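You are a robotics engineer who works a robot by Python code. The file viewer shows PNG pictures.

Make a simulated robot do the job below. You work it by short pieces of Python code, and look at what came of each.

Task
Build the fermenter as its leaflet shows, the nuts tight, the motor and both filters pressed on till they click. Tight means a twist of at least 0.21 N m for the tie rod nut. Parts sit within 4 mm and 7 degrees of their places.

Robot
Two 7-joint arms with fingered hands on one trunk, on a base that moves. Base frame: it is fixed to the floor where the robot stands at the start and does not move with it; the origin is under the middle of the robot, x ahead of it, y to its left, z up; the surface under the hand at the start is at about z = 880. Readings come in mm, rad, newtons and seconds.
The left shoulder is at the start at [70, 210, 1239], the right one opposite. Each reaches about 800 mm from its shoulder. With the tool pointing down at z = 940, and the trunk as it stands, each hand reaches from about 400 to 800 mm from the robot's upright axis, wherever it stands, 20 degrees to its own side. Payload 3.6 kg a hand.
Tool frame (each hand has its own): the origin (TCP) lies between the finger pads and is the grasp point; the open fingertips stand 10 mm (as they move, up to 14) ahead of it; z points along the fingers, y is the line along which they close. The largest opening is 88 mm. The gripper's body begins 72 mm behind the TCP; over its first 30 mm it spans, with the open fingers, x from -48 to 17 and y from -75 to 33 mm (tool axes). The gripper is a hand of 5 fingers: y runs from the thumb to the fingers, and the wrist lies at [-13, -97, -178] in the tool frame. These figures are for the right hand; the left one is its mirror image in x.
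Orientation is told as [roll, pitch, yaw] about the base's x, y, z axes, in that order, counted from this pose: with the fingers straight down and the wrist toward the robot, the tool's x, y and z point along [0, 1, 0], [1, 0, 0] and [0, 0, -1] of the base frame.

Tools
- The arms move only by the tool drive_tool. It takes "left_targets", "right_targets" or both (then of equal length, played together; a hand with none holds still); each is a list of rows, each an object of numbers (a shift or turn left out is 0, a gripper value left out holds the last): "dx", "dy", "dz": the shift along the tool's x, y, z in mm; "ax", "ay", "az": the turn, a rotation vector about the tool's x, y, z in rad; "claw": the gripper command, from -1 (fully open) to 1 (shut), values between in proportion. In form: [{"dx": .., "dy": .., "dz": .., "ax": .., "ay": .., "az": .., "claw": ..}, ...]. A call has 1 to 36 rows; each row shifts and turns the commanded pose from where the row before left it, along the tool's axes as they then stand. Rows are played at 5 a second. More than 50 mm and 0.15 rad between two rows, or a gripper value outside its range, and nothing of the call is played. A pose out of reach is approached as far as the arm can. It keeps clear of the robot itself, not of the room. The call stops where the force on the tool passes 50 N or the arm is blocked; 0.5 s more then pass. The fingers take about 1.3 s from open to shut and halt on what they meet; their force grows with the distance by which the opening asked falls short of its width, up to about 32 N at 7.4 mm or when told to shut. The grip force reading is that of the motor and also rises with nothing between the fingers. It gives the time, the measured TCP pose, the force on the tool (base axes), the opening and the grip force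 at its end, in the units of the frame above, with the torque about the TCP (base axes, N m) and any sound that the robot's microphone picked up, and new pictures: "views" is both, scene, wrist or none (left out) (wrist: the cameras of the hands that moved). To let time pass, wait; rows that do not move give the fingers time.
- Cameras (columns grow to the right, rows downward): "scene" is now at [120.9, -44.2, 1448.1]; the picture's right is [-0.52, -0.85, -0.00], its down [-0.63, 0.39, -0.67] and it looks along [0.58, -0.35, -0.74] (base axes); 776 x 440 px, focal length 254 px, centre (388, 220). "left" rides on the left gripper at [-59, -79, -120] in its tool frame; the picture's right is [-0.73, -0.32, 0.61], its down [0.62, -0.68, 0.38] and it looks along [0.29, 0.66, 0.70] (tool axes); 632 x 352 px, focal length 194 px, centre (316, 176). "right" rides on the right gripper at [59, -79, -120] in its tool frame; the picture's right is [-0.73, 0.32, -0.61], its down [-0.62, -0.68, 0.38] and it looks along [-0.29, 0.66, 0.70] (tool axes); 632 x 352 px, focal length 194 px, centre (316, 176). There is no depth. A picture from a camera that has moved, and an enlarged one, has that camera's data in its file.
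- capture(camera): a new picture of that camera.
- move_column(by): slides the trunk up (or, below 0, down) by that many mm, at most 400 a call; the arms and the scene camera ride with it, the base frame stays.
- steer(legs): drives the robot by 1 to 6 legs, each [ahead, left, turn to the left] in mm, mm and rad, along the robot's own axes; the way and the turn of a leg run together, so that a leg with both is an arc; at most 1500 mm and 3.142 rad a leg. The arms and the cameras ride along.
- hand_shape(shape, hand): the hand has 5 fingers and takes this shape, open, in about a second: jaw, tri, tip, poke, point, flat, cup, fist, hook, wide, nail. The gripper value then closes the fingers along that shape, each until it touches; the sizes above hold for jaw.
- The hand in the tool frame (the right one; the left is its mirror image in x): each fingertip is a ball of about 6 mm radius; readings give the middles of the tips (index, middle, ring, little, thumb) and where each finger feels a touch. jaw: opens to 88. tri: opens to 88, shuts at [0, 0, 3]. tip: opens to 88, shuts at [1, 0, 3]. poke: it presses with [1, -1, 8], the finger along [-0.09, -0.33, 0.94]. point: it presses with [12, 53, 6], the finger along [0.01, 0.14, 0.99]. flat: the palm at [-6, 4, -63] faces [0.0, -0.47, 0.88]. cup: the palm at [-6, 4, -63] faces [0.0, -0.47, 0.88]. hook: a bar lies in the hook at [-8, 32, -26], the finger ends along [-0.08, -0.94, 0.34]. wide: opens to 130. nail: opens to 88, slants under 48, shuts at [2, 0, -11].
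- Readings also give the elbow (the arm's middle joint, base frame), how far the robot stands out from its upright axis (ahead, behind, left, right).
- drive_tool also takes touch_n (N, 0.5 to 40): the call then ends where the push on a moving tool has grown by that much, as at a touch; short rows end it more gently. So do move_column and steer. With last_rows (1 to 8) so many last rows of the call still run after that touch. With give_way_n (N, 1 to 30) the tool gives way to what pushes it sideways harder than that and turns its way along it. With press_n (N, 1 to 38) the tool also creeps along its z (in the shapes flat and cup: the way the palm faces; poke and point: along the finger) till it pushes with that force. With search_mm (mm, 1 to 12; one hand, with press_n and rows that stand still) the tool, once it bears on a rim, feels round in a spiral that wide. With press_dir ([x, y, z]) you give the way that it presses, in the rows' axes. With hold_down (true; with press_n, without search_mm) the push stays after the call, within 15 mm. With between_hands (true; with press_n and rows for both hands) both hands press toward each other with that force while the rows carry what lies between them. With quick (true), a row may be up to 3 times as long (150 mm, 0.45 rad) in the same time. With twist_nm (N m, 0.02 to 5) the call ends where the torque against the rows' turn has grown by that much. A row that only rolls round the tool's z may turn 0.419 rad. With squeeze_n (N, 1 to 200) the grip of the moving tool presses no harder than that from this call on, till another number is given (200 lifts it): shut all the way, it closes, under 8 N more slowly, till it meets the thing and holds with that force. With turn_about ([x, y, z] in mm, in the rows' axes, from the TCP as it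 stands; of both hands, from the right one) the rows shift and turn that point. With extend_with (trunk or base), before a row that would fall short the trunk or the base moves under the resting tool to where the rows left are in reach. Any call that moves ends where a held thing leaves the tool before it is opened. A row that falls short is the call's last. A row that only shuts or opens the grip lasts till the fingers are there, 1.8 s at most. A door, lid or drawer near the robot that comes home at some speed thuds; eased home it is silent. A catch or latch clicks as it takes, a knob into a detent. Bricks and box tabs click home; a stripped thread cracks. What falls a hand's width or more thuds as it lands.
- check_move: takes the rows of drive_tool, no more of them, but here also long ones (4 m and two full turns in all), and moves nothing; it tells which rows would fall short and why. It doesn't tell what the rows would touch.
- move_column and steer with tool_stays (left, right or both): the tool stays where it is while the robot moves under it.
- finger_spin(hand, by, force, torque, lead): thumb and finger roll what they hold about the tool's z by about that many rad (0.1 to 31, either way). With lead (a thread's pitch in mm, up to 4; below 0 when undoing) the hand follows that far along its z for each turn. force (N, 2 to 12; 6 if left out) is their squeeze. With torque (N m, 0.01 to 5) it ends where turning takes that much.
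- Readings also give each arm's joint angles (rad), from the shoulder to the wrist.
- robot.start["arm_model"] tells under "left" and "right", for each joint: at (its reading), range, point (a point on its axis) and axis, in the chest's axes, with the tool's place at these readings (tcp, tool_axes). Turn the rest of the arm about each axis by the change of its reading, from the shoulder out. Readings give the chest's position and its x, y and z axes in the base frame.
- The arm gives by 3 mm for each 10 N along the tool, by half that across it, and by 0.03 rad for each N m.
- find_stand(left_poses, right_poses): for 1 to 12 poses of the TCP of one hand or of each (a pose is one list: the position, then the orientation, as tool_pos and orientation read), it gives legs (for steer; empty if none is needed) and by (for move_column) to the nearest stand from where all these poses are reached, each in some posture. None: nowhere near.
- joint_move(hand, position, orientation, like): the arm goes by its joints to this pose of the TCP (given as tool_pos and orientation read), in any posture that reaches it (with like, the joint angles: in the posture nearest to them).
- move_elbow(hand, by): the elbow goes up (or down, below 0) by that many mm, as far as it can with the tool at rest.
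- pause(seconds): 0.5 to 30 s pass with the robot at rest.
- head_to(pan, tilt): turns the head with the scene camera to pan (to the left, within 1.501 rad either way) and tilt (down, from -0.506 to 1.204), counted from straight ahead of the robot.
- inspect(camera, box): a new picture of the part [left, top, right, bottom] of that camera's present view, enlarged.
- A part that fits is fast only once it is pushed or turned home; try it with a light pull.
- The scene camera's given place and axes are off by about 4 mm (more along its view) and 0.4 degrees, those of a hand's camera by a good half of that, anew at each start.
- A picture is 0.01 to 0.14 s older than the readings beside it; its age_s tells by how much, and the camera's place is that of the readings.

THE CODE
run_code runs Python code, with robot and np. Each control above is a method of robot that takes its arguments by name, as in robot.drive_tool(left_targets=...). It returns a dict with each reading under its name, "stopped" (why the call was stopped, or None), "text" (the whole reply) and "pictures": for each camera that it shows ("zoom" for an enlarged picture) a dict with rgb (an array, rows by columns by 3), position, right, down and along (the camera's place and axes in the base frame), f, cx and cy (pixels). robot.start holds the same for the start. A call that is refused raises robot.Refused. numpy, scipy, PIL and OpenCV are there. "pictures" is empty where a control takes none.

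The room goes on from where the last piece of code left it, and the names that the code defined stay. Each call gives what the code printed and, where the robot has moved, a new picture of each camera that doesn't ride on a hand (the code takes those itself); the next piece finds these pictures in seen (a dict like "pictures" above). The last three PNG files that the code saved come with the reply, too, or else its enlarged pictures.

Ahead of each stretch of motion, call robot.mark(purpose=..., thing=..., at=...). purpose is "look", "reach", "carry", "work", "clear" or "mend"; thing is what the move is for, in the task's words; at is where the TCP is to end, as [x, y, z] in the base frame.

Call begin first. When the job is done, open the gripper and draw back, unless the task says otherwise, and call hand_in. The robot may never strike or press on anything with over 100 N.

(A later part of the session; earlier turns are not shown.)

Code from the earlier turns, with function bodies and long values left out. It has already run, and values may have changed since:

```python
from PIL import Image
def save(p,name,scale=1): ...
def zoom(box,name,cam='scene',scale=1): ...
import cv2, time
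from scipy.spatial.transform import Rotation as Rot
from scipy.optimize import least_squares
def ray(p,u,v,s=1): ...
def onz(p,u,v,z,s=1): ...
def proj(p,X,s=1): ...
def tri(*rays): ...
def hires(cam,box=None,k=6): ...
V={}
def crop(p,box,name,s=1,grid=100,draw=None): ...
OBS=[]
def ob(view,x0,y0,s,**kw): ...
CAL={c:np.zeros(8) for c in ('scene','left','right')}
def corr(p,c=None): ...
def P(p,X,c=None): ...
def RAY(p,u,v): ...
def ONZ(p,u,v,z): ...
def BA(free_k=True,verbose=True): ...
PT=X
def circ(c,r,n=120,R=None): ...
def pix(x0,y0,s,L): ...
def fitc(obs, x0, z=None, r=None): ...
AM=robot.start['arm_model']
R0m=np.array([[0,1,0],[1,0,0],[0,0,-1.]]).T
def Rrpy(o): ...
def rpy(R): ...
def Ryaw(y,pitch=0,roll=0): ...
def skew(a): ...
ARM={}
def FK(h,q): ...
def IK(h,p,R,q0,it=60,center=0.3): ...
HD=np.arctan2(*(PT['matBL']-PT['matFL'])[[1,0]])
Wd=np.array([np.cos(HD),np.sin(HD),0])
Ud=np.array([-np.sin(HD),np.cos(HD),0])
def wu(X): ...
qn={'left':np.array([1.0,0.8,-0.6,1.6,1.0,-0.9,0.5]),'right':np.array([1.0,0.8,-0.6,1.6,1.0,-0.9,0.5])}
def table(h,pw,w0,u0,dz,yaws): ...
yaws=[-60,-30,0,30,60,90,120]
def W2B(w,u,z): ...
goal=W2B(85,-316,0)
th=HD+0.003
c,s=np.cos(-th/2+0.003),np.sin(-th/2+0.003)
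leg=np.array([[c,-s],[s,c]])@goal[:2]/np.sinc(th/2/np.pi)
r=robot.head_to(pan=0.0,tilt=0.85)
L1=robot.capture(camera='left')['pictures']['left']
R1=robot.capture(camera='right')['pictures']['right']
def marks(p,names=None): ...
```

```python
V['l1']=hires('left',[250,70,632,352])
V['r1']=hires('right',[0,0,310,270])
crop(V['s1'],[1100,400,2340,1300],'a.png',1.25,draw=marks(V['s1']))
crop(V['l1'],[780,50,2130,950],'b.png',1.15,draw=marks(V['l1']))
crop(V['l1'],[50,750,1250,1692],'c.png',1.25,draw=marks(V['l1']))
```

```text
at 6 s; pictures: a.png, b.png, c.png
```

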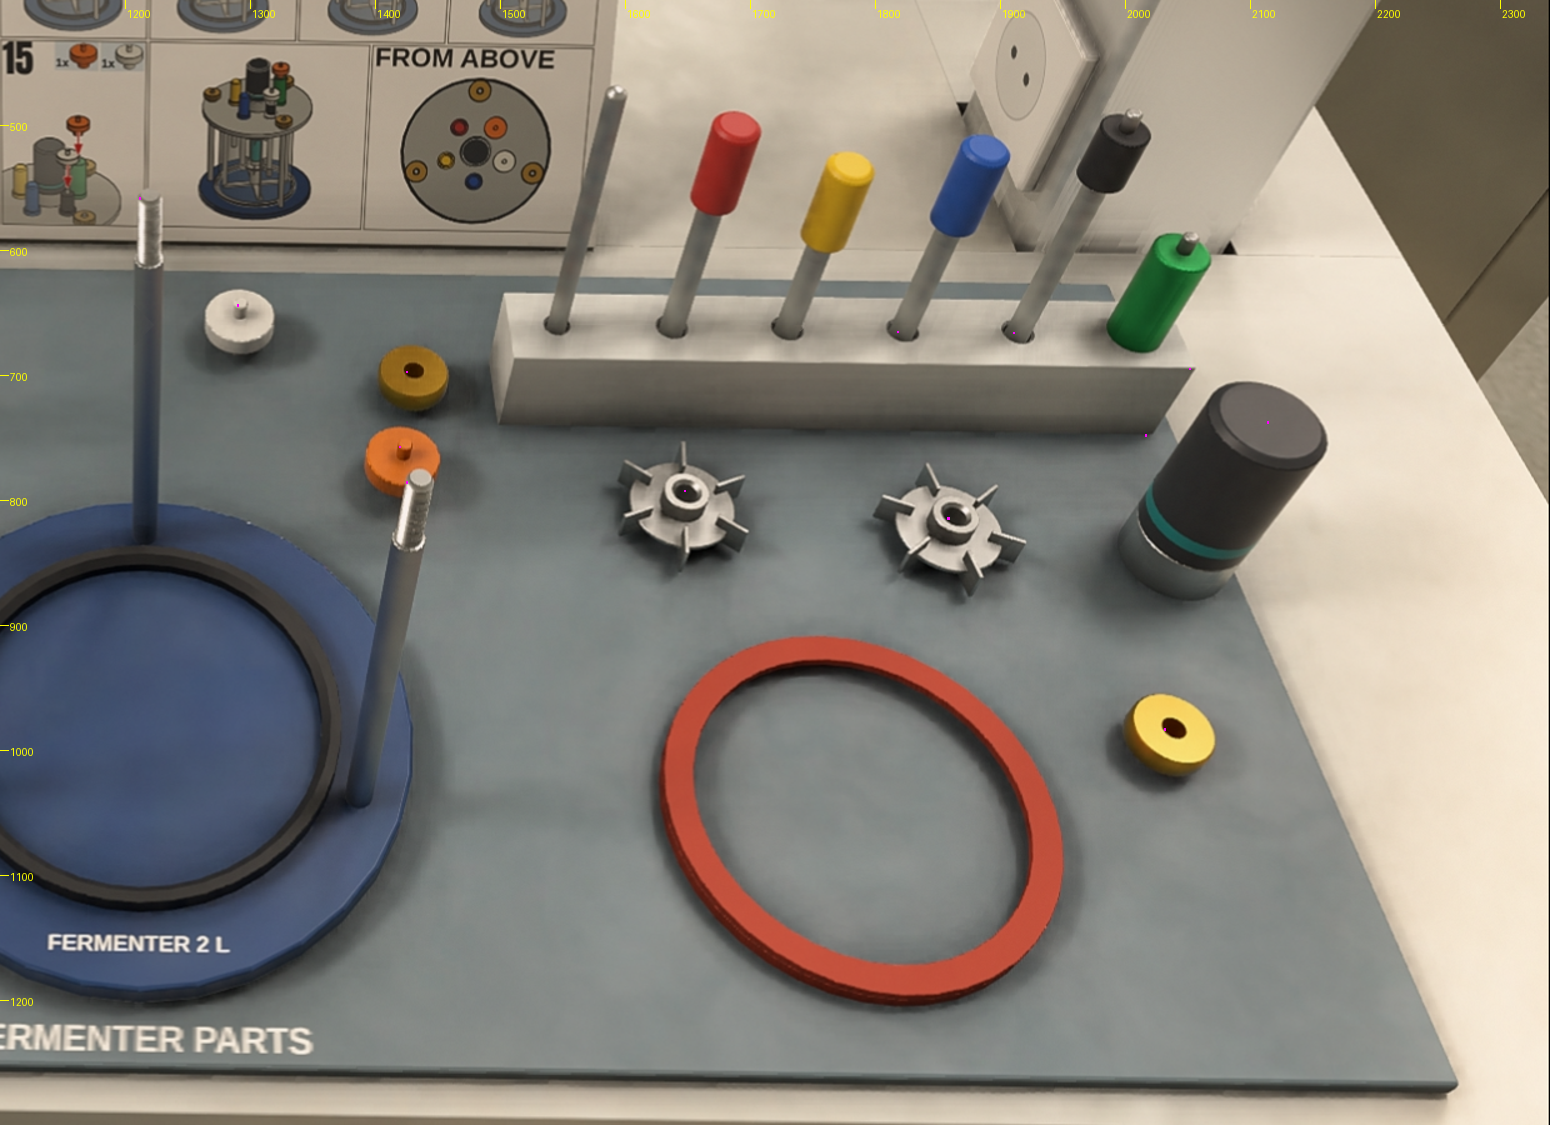

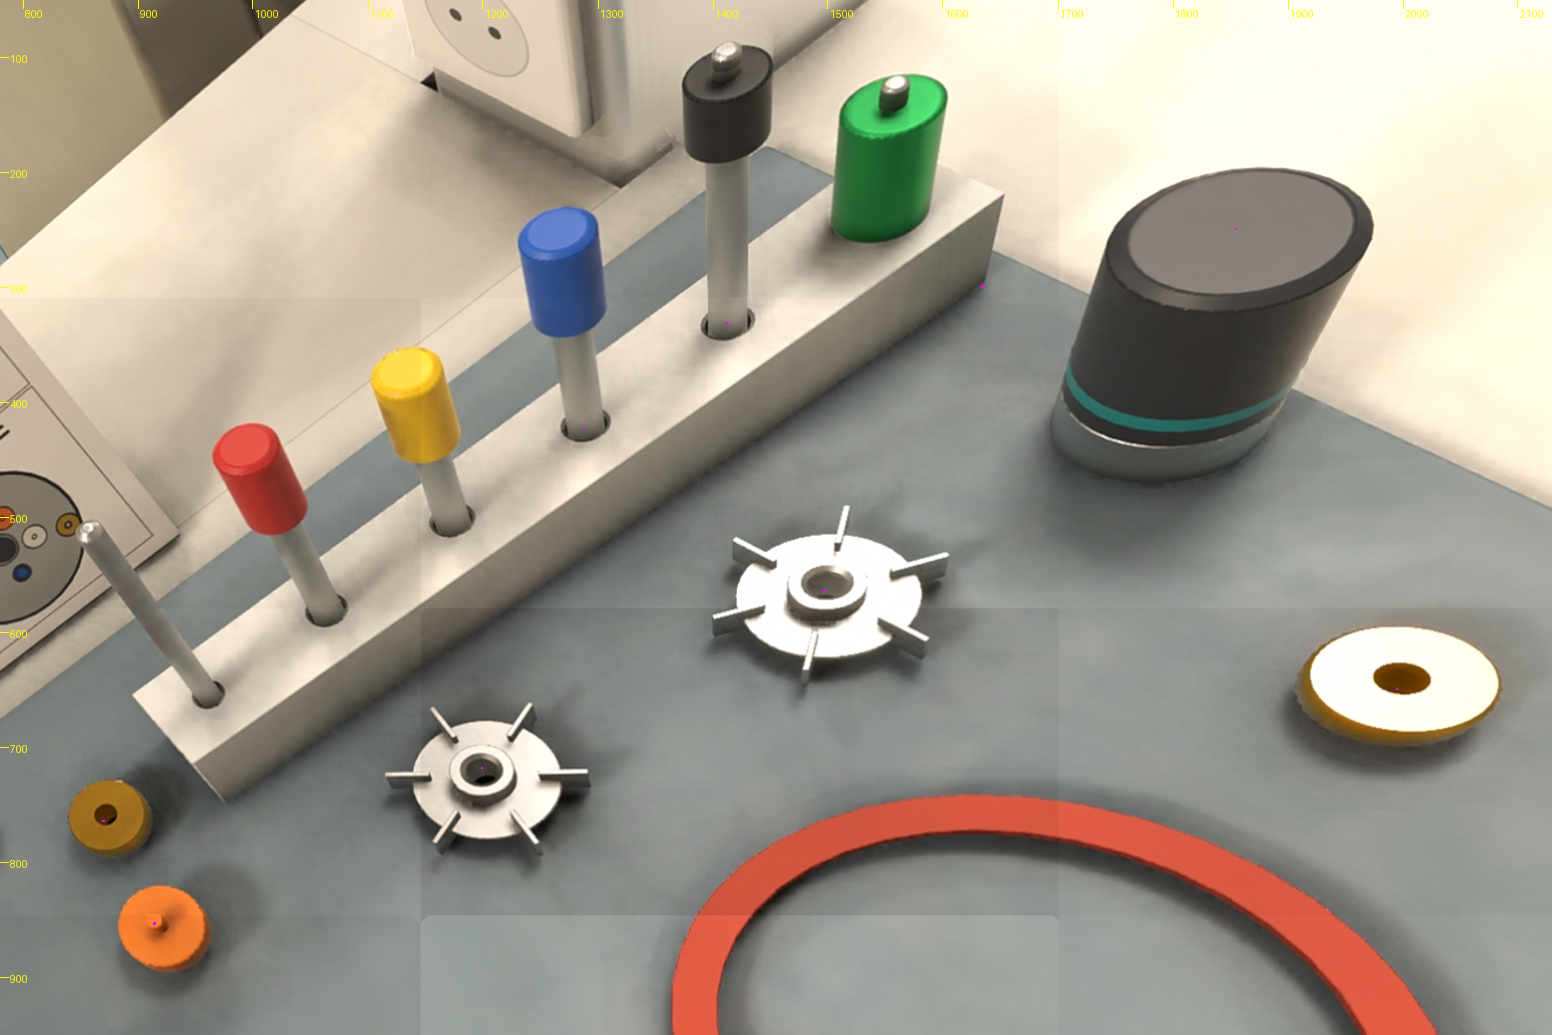

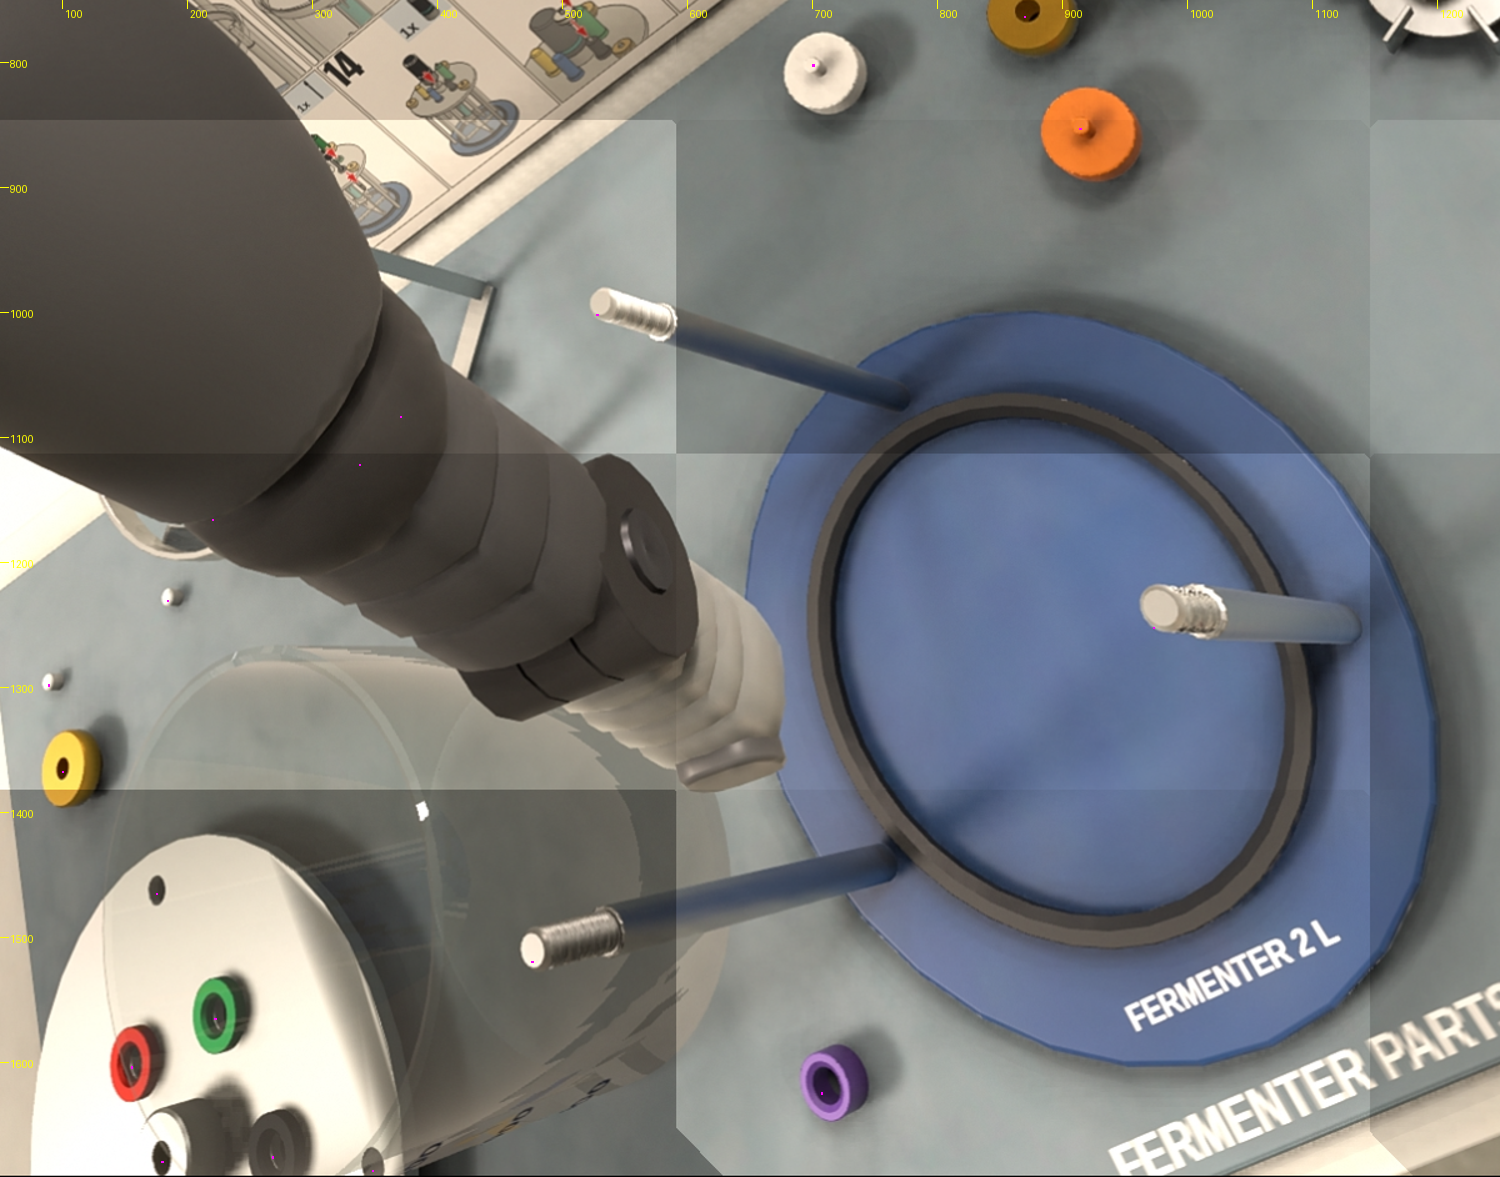

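```python
crop(V['r1'],[0,0,1200,900],'a.png',1.25,draw=marks(V['r1']))
crop(V['r1'],[1000,450,1800,1600],'b.png',1.1,draw=marks(V['r1']))
crop(V['s1'],[820,20,1620,610],'c.png',2)
```

```text
at 6 s; pictures: a.png, b.png, c.png
```

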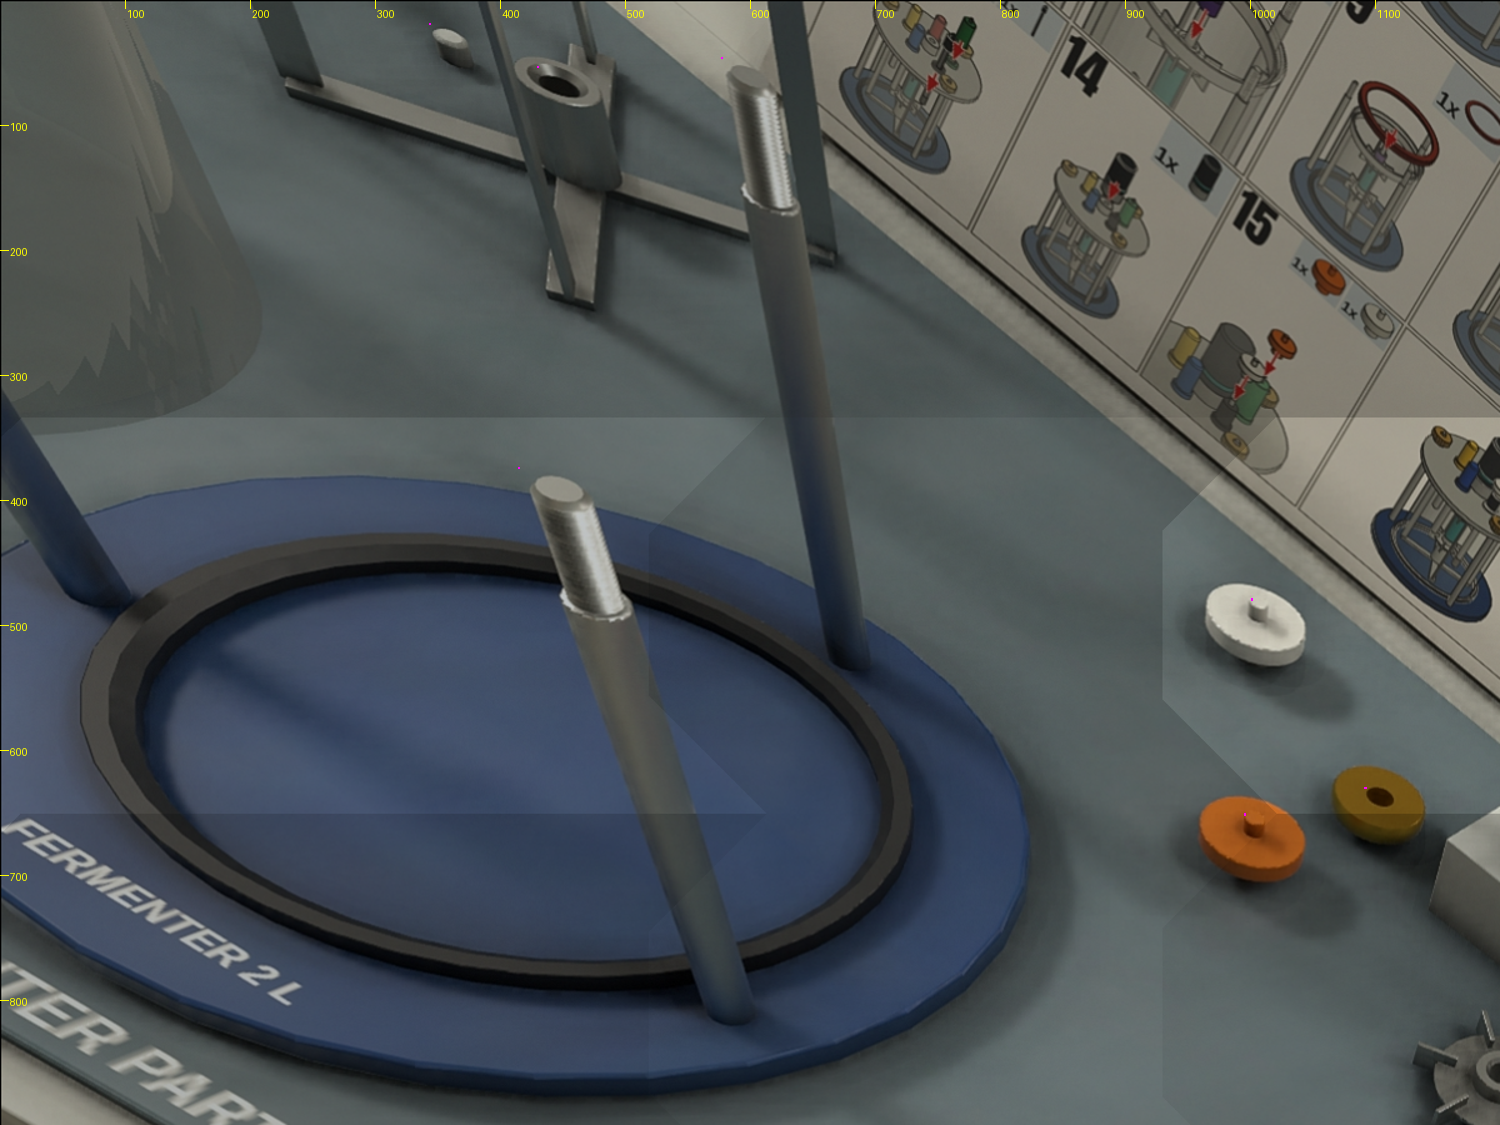

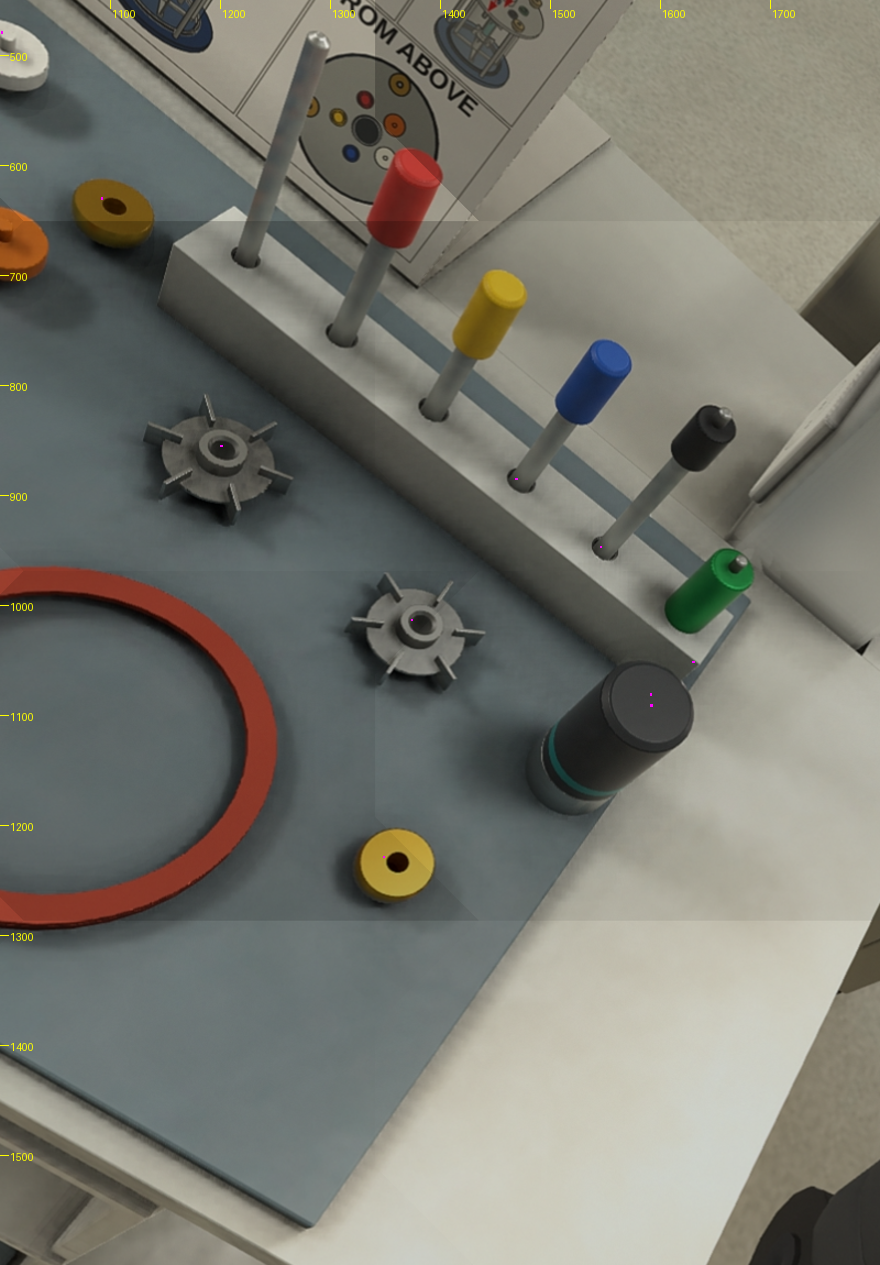

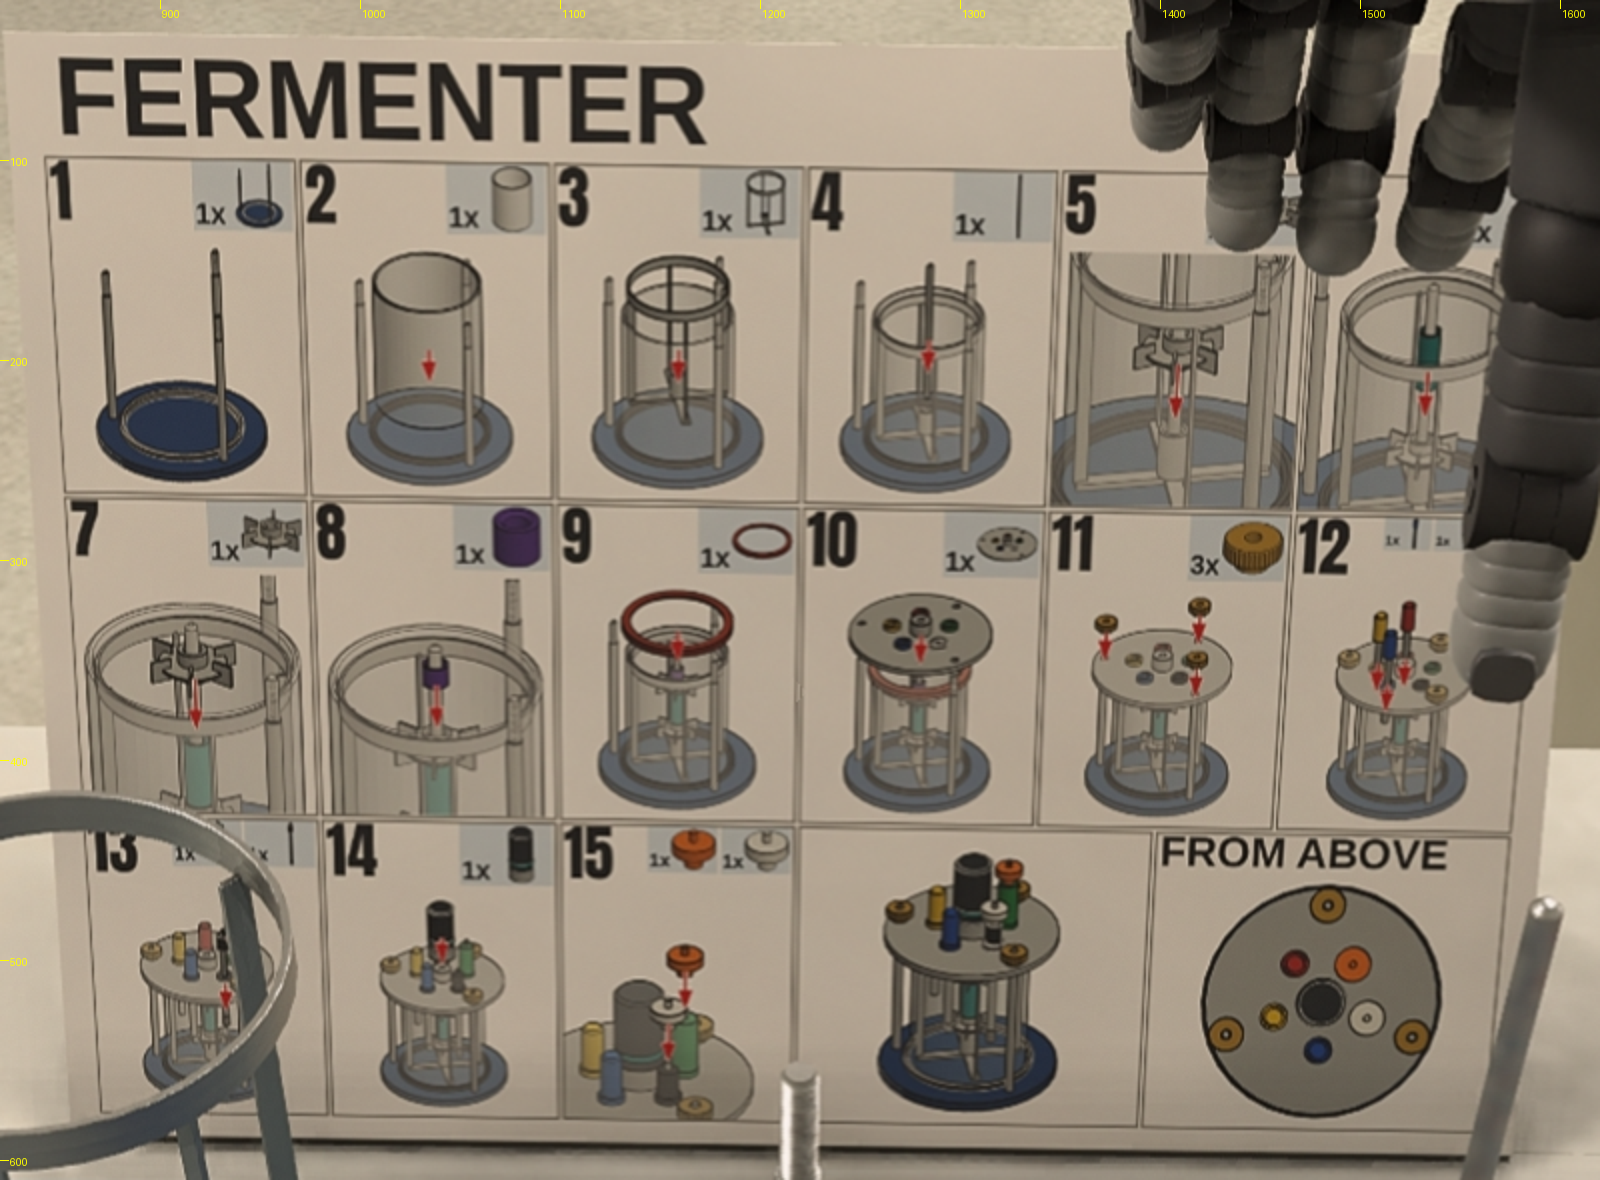

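```python
ob('s1',100,350,1.3,matBL=(366,331),pin1=(413,423),pin2=(616,427),pin3=(913,431),nutL=(394,489),teal=(761,368),socket=(1011,401),h1=(455,620),h2=(571,895),h3=(111,888),hub=(349,787),purple=(1066,998),rodA=(1166,555),pR=(335,725),pG=(470,727),pK=(467,843),pB=(321,918),pY=(239,840))
ob('s1',1100,400,1.25,rodB=(150,195),rodC=(420,478),white=(240,302),orange=(405,443),nutM=(414,370),imp1=(686,492),imp2=(955,515),nutR=(1174,728),motor=(1270,424),rackFR=(1194,368),rackFL=(514,359),rackBL=(504,293),rkB=(903,331),rkK=(1018,332),rkS=(557,325),rkR=(672,327),rkY=(787,329),shaft=(617,91),tR=(738,125),tY=(851,166),tB=(986,149),tK=(1135,114),tG=(1191,237),matFR=(1457,1082))
ob('l1',780,50,1.15,nutM=(105,814),orange=(154,921),imp1=(481,769),imp2=(827,582),nutR=(1402,678),motor=(1241,231),rackFR=(1004,194),rackFL=(194,765),rackBL=(132,694),rkB=(585,425),rkK=(728,323),rkS=(208,694),rkR=(326,609),rkY=(452,520),shaft=(87,531),tR=(245,447),tY=(406,370),tB=(558,229),tK=(728,50),tG=(896,83),matBR=(769,146))
ob('l1',50,750,1.25,white=(813,65),rodA=(532,949),rodB=(601,303),rodC=(1159,608),purple=(824,1084),nutL=(62,768),pin1=(48,682),pin2=(168,597),h1=(156,890),hub=(162,1158),pG=(214,1015),pR=(130,1064))
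ob('r1',0,0,1.25,pin3=(450,37),socket=(557,80),rodB=(748,76),rodC=(560,489),white=(1258,603),orange=(1254,817),nutM=(1379,797))
ob('r1',1000,450,1.1,imp1=(223,449),imp2=(422,622),nutR=(397,862),motor=(651,704),rackFL=(174,243),rackBL=(234,206),rkS=(246,257),rkR=(342,335),rkY=(434,408),rkB=(521,479),rkK=(605,548),shaft=(319,39),tR=(419,168),tY=(506,287),tB=(611,357),tK=(727,414),tG=(741,563),matBR=(750,602),matFR=(312,1226))
ob('s0',1350,300,1.7,rackFL=(229,567),rackBL=(179,507),rkS=(257,526),rkR=(385,507),rkY=(509,486),shaft=(369,165),tR=(493,197),tY=(607,236),tB=(751,188))
ob('r0',1500,1300,1.5,tG=(1339,433))
SAME=[['nutL','nutM','nutR'],['rodA','rodB','rodC'],['h1','h2','h3'],['matBL','matFL','matFR','matBR'],['pin1','pin2','pin3'],['imp1','imp2'],['orange','white'],['pR','pG','pK','pB','pY'],['rackFR','rkB','rkK','rackFL','rackBL','rkS','rkR','rkY'],['rackFRb','matBL']]
from scipy.sparse import lil_matrix
ZFIX={}
def BA(kk=1e-6,verbose=True,vs=(0.5,0.0015)):
    names=sorted({o[1] for o in OBS});views=sorted({o[0] for o in OBS});X0=[]
    for n in names:
        rs=[RAY(V[o[0]],o[2],o[3]) for o in OBS if o[1]==n]
        X0.append(tri(*rs)[0] if len(rs)>1 else rs[0][0]+rs[0][1]*600)
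    cams=['scene','left','right'];ni={n:i for i,n in enumerate(names)}
    sig={'scene':np.array([2.5,2.5,4,.005,.005,.005,kk,kk]),'left':np.array([1.4,1.4,2.2,.003,.003,.003,kk,kk])};sig['right']=sig['left']
    sv=np.array([vs[0]]*3+[vs[1]]*3);nv=len(views);o0=24+6*nv
    G={v:([ni[o[1]] for o in OBS if o[0]==v],np.array([o[2:4] for o in OBS if o[0]==v])) for v in views}
    order=[o for v in views for o in OBS if o[0]==v]
    def f(x):
        C={c:x[8*i:8*i+8]*sig[c] for i,c in enumerate(cams)};X=x[o0:].reshape(-1,3);r=[]
        for j,v in enumerate(views):
            V[v]['ex']=x[24+6*j:30+6*j]*sv
            r.append((P(V[v],X[G[v][0]],C[V[v]['cam']])-G[v][1]).ravel()/0.8)
        r.append(x[:o0])
        for g in SAME: r.append(np.array([X[ni[a],2]-X[ni[g[0]],2] for a in g[1:]])/0.3)
        for n,z in ZFIX.items(): r.append([(X[ni[n],2]-z)/0.3])
        return np.concatenate(r)
    s=least_squares(f,np.concatenate([np.zeros(o0),np.ravel(X0)]),loss='soft_l1',f_scale=2)
    C={c:s.x[8*i:8*i+8]*sig[c] for i,c in enumerate(cams)};X=dict(zip(names,s.x[o0:].reshape(-1,3)))
    res=f(s.x)[:2*len(OBS)].reshape(-1,2)*0.8
    if verbose:
        print('rms',np.sqrt((res**2).mean()),'cost',s.cost)
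        for c in cams: print(c,C[c][:3],np.degrees(C[c][3:6]),C[c][6:]*100)
        for v in views: print(v,V[v]['ex'][:3],np.degrees(V[v]['ex'][3:]))
        for o,r in zip(order,res):
            if np.abs(r).max()>2: print('big',o[:2],r)
    return C,X
C,X=BA(0.02);print(X['matBL'],X['rodA'])
C,X=BA();CAL.update(C);PT=X
for k,v in PT.items(): print(k,v,wu(v)[:2])
```

```text
rms 0.5333650025813975 cost 89.68117603988469
scene [  0.8    1.75 -10.  ] [ 0.69  0.29 -0.57] [-0.1 -0.3]
left [1.85 0.31 2.44] [0.04 0.05 0.3 ] [-0.25 -0.11]
right [ 1.96 -1.68  0.28] [ 0.08 -0.01 -0.1 ] [-0.31 -0.07]
l0 [ 0.13  0.08 -0.18] [ 0.07  0.   -0.01]
l1 [-0.19 -0.12 -0.03] [-0.03  0.03 -0.04]
r0 [ 0.22 -0.18 -0.23] [-0.03 -0.    0.02]
r1 [0.02 0.14 0.45] [ 0.02 -0.01  0.01]
s0 [-0.34 -0.2  -0.1 ] [-0.04 -0.02  0.  ]
s1 [0.14 0.29 0.13] [-0.02  0.    0.01]
big ('r0', 'white') [ 0.37 -3.44]
[813.25 -65.01 889.32] [ 446.34 -377.93 1095.05]
rms 0.5469599576410181 cost 92.87098172013282
scene [ 0.56  1.87 -9.74] [ 0.7   0.3  -0.57] [ 0. -0.]
left [1.88 0.26 2.36] [0.04 0.09 0.3 ] [-0. -0.]
right [ 1.72 -1.69 -0.02] [ 0.1  -0.03 -0.09] [-0.  0.]
l0 [ 0.16  0.06 -0.2 ] [ 0.04  0.   -0.05]
l1 [-0.22 -0.1  -0.01] [-0.01  0.03 -0.01]
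r0 [ 0.13 -0.16 -0.13] [-0.06 -0.01 -0.01]
r1 [0.09 0.12 0.33] [ 0.06 -0.02  0.04]
s0 [-0.29 -0.17 -0.16] [-0.05 -0.02 -0.  ]
s1 [0.11 0.26 0.18] [-0.01  0.01  0.02]
big ('r0', 'white') [ 0.29 -3.55]
h1 [ 625.23 -120.15  909.93] [634.13  56.75]
h2 [ 496.77 -164.65  910.01] [522.91 -21.41]
h3 [539.75 -14.64 909.91] [522.9  134.63]
hub [545.55 -97.45 929.66] [551.28  56.62]
imp1 [ 492.5  -698.77  908.39] [ 665.95 -536.04]
imp2 [ 454.35 -797.63  908.23] [ 656.51 -641.59]
matBL [813.67 -65.68 888.54] [800.27 161.03]
matBR [ 560.14 -947.61  888.49] [ 799.53 -756.61]
matFL [469.56  32.89 888.64] [442.33 160.98]
matFR [ 217.61 -849.91  888.52] [ 443.34 -757.07]
motor [ 423.83 -885.72  977.5 ] [ 651.45 -734.67]
nutL [701.38 -91.33 905.45] [699.39 105.44]
nutM [ 582.67 -615.96  905.42] [ 729.81 -431.59]
nutR [ 350.41 -826.51  905.38] [ 564.56 -697.98]
orange [ 538.56 -594.13  916.6 ] [ 681.4  -422.76]
pB [506.24 -86.28 915.07] [510.42  56.53]
pG [ 570.86 -129.78  915.14] [584.52  32.52]
pK [ 522.61 -131.54  915.21] [538.62  17.53]
pR [583.82 -83.65 915.14] [584.27  80.44]
pY [544.07 -56.57 915.05] [538.6   95.51]
pin1 [744.31 -92.22 896.46] [740.92 116.41]
pin2 [ 721.09 -173.53  896.37] [740.99  31.85]
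pin3 [ 686.75 -293.42  896.5 ] [741.01 -92.87]
purple [ 419.98 -320.5   903.47] [ 492.02 -192.39]
rackBL [ 591.21 -656.41  933.78] [ 749.17 -468.12]
rackFL [ 556.67 -646.6   933.85] [ 713.27 -468.22]
rackFR [ 480.39 -914.29  933.88] [ 713.69 -746.56]
rackFRb [ 480.87 -916.13  888.55] [ 714.66 -748.19]
rkB [ 529.31 -808.52  933.94] [ 731.57 -631.41]
rkK [ 516.07 -854.78  933.98] [ 731.59 -679.52]
rkR [ 555.7  -716.71  933.84] [ 731.65 -535.87]
rkS [ 568.92 -670.68  933.92] [ 731.67 -487.99]
rkY [ 542.48 -762.6   933.88] [ 731.58 -583.64]
rodA [ 446.67 -377.95 1094.56] [ 533.51 -240.26]
rodB [ 532.07 -483.32 1094.71] [ 644.63 -318.03]
rodC [ 404.   -527.79 1094.37] [ 533.78 -396.06]
shaft [ 569.05 -670.6  1064.2 ] [ 731.78 -487.87]
socket [ 668.42 -335.55  923.5 ] [ 735.   -138.41]
tB [ 529.56 -809.25 1037.79] [ 732.01 -632.04]
tG [ 503.56 -902.07  990.69] [ 732.6  -728.43]
tK [ 516.62 -855.87 1056.18] [ 732.42 -680.41]
tR [ 556.07 -717.18 1047.45] [ 732.13 -536.23]
tY [ 542.8  -763.12 1027.76] [ 732.04 -584.05]
teal [ 702.32 -241.07  933.98] [741.56 -38.25]
white [ 628.5  -552.45  916.44] [ 756.38 -357.91]
at 6 s; pictures: none, as the robot has not moved
```

```python
from scipy.ndimage import map_coordinates,gaussian_filter
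RT=np.array([Wd,Ud,[0,0,1]]).T   # table frame -> base
def B(X): return np.asarray(X,float)@RT.T
def T(X): return np.asarray(X,float)@RT
Q={k:T(v) for k,v in PT.items()}
def PTp(p,X): return P(p,B(X))
def sm(p):
    if 'sm' not in p: p['sm']=cv2.GaussianBlur(p['rgb'].astype(np.float32),(0,0),0.9)
    return p['sm']
def edges(p,uv,n,rng,thr=2.0):
    s=np.arange(-rng,rng+.01,0.25);im=sm(p);tn=np.stack([-n[:,1],n[:,0]],1)
    prof=0
    for k in (-1.5,0,1.5):
        G=uv[:,None,:]+n[:,None,:]*s[None,:,None]+tn[:,None,:]*k-0.5
        prof=prof+np.stack([map_coordinates(im[...,c],[G[...,1],G[...,0]],order=1,mode='nearest') for c in range(3)],-1)/3
    g=np.linalg.norm(prof[:,4:]-prof[:,:-4],axis=-1);ss=s[2:-2]
    i=(g*np.exp(-0.5*(ss/rng)**2)).argmax(1);ok=(g[np.arange(len(i)),i]>thr)&(i>0)&(i<len(ss)-1)
    ok&=(uv[:,0]>3)&(uv[:,1]>3)&(uv[:,0]<im.shape[1]-3)&(uv[:,1]<im.shape[0]-3)
    return uv+n*ss[i][:,None],ok
def efit(model,x0,views,rngs=(6,4,2.5),thr=2.0,prior=None,verbose=True):
    # model(x,p) -> (points, points a little along the curve) in the table frame
    x=np.array(x0,float);x0=x.copy();ps=[V[v] if isinstance(v,str) else v for v in views]
    pr=np.full(len(x),50.) if prior is None else np.array(prior,float)
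    for rg in rngs:
        D=[]
        for p in ps:
            a,b=model(x,p);ua,ub=PTp(p,a),PTp(p,b);t=ub-ua;t/=np.linalg.norm(t,axis=1)[:,None]+1e-12
            n=np.stack([-t[:,1],t[:,0]],1);e,ok=edges(p,ua,n,rg,thr);D.append((p,e,n,ok))
        def f(x): return np.concatenate([(((PTp(p,model(x,p)[0])-e)*n).sum(1))[ok] for p,e,n,ok in D]+[(x-x0)/pr])
        s=least_squares(f,x,loss='cauchy',f_scale=0.7,x_scale=np.minimum(pr,1));x=s.x
    r=s.fun[:-len(x)]
    if verbose: print('  n',len(r),'inl %.2f'%np.mean(np.abs(r)<1),'med %.2f'%np.median(np.abs(r)),x)
    return x
def arc(c,r,a0=0,a1=360,n=72,R=None):
    a=np.radians(np.linspace(a0,a1,n,endpoint=False)+(a1-a0)/n/2);o=[]
    for d in (0,0.01):
        q=np.stack([r*np.cos(a+d),r*np.sin(a+d),0*a],1)
        o.append((q if R is None else q@R.T)+np.asarray(c,float))
    return o
def camT(p): return T(corr(p)[0])
def side(c,r,p,near=True,span=75,n=40):
    d=camT(p)-c;a=np.degrees(np.arctan2(d[1],d[0]))+(0 if near else 180)
    return arc(c,r,a-span,a+span,n)
def sil(c0,c1,r,p,n=20):
    c0=np.asarray(c0,float);c1=np.asarray(c1,float);ax=(c1-c0)/np.linalg.norm(c1-c0)
    d=camT(p)-c0;d-=ax*(d@ax);L=np.linalg.norm(d);d/=L;e=np.cross(ax,d);k=r/L
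    A=[c0+np.linspace(0,1,n)[:,None]*(c1-c0)+r*(k*d+sg*np.sqrt(1-k*k)*e) for sg in (1,-1)]
    A=np.vstack(A);return [A,A+ax*0.5]
def cat(*L): return [np.vstack([l[0] for l in L]),np.vstack([l[1] for l in L])]
def show(p,pts,name,pad=30,maxs=4,W=1400,H=1000,col=(255,0,255)):
    uv=PTp(p,pts);lo=uv.min(0)-pad;hi=uv.max(0)+pad;s=min(maxs,W/(hi[0]-lo[0]),H/(hi[1]-lo[1]))
    return crop(p,[*lo,*hi],name,s,draw=[(uv,col)])
def sheet(ims,name,cols=3):
    w=max(i.width for i in ims);h=max(i.height for i in ims);rows=(len(ims)+cols-1)//cols
    o=Image.new('RGB',(w*min(cols,len(ims)),h*rows))
    for k,i in enumerate(ims): o.paste(i,((k%cols)*w,(k//cols)*h))
    o.save(name)
MAT=888.5
def fitT(obs,x0,**k):
    x,r=fitc(obs,list(B(x0[:3]))+[x0[3]],**k);return np.r_[T(x[:3]),x[3]],r
print(fitT([('l0',pix(700,100,1,[(720,449),(1124,705),(600,1017),(219,765),(850,968),(500,485)])),('r0',pix(1100,400,1.1,[(190,40),(330,433),(430,415)])),('s0',pix(300,650,1.5,[(740,130),(1217,120),(980,279)])),('s1',pix(100,350,1.3,[(597,560),(860,362),(770,703),(1036,505)]))],[575,-125,1053,65]))
def mves(x,p): return cat(arc([x[0],x[1],x[2]],x[3]),arc([x[0],x[1],x[2]],x[4]),side(np.array([x[0],x[1],MAT]),x[3],p),sil([x[0],x[1],MAT+5],[x[0],x[1],x[2]-5],x[3],p))
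xv=efit(mves,[577,-125.5,1052.5,64.3,61],['s0','s1','l0','r0'],thr=0.8,rngs=(4,3,2))
sheet([show(V[v],mves(xv,V[v])[0],None,W=760,H=760) for v in ['s0','s1','l0','r0']],'a.png',2)
def mcage(x,p): return cat(arc(x[:3],x[3]),side(np.array([x[0],x[1],x[2]-x[5]]),x[3],p),side(np.array([x[0],x[1],x[2]-x[5]]),x[4],p,False,60),side(x[:3],x[4],p,True,60))
xc=efit(mcage,[735,-138.4,1040,59.3,57.5,12],['s0','s1','l0','r0'],rngs=(4,3,2))
sheet([show(V[v],mcage(xc,V[v])[0],None,W=760,H=600) for v in ['s0','s1','l0','r0']],'b.png',2)
def mring(x,p): return cat(arc(x[:3],x[3]),arc(x[:3],x[4]),side(np.array([x[0],x[1],x[5]]),x[3],p,True,50),side(np.array([x[0],x[1],x[5]]),x[6],p,False,50))
xb=efit(mring,[561.8,-318.1,909,73,68,903,65.5],['s0','s1','l1','r0','r1'],rngs=(4,3,2),thr=1)
sheet([show(V[v],mring(xb,V[v])[0],None,W=760,H=600) for v in ['s1','l1','r0','r1']],'c.png',2)
```

```text
(array([ 577.25, -125.5 , 1050.86,   64.13]), array([-0.18, -0.45,  0.81, -0.36, -1.18, -0.13,  0.03,  0.39, -0.36,  0.14, -0.23, -1.67,  0.67, -0.26,  1.52,  1.25]))
  n 577 inl 0.79 med 0.58 [ 577.14 -125.56 1052.48   63.88   61.43]
  n 718 inl 0.96 med 0.26 [ 735.7  -138.37 1038.85   59.26   57.11   11.47]
  n 1080 inl 0.98 med 0.25 [ 561.61 -318.18  911.01   72.68   68.81  902.93   66.1 ]
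at 6 s; pictures: a.png, b.png, c.png
```

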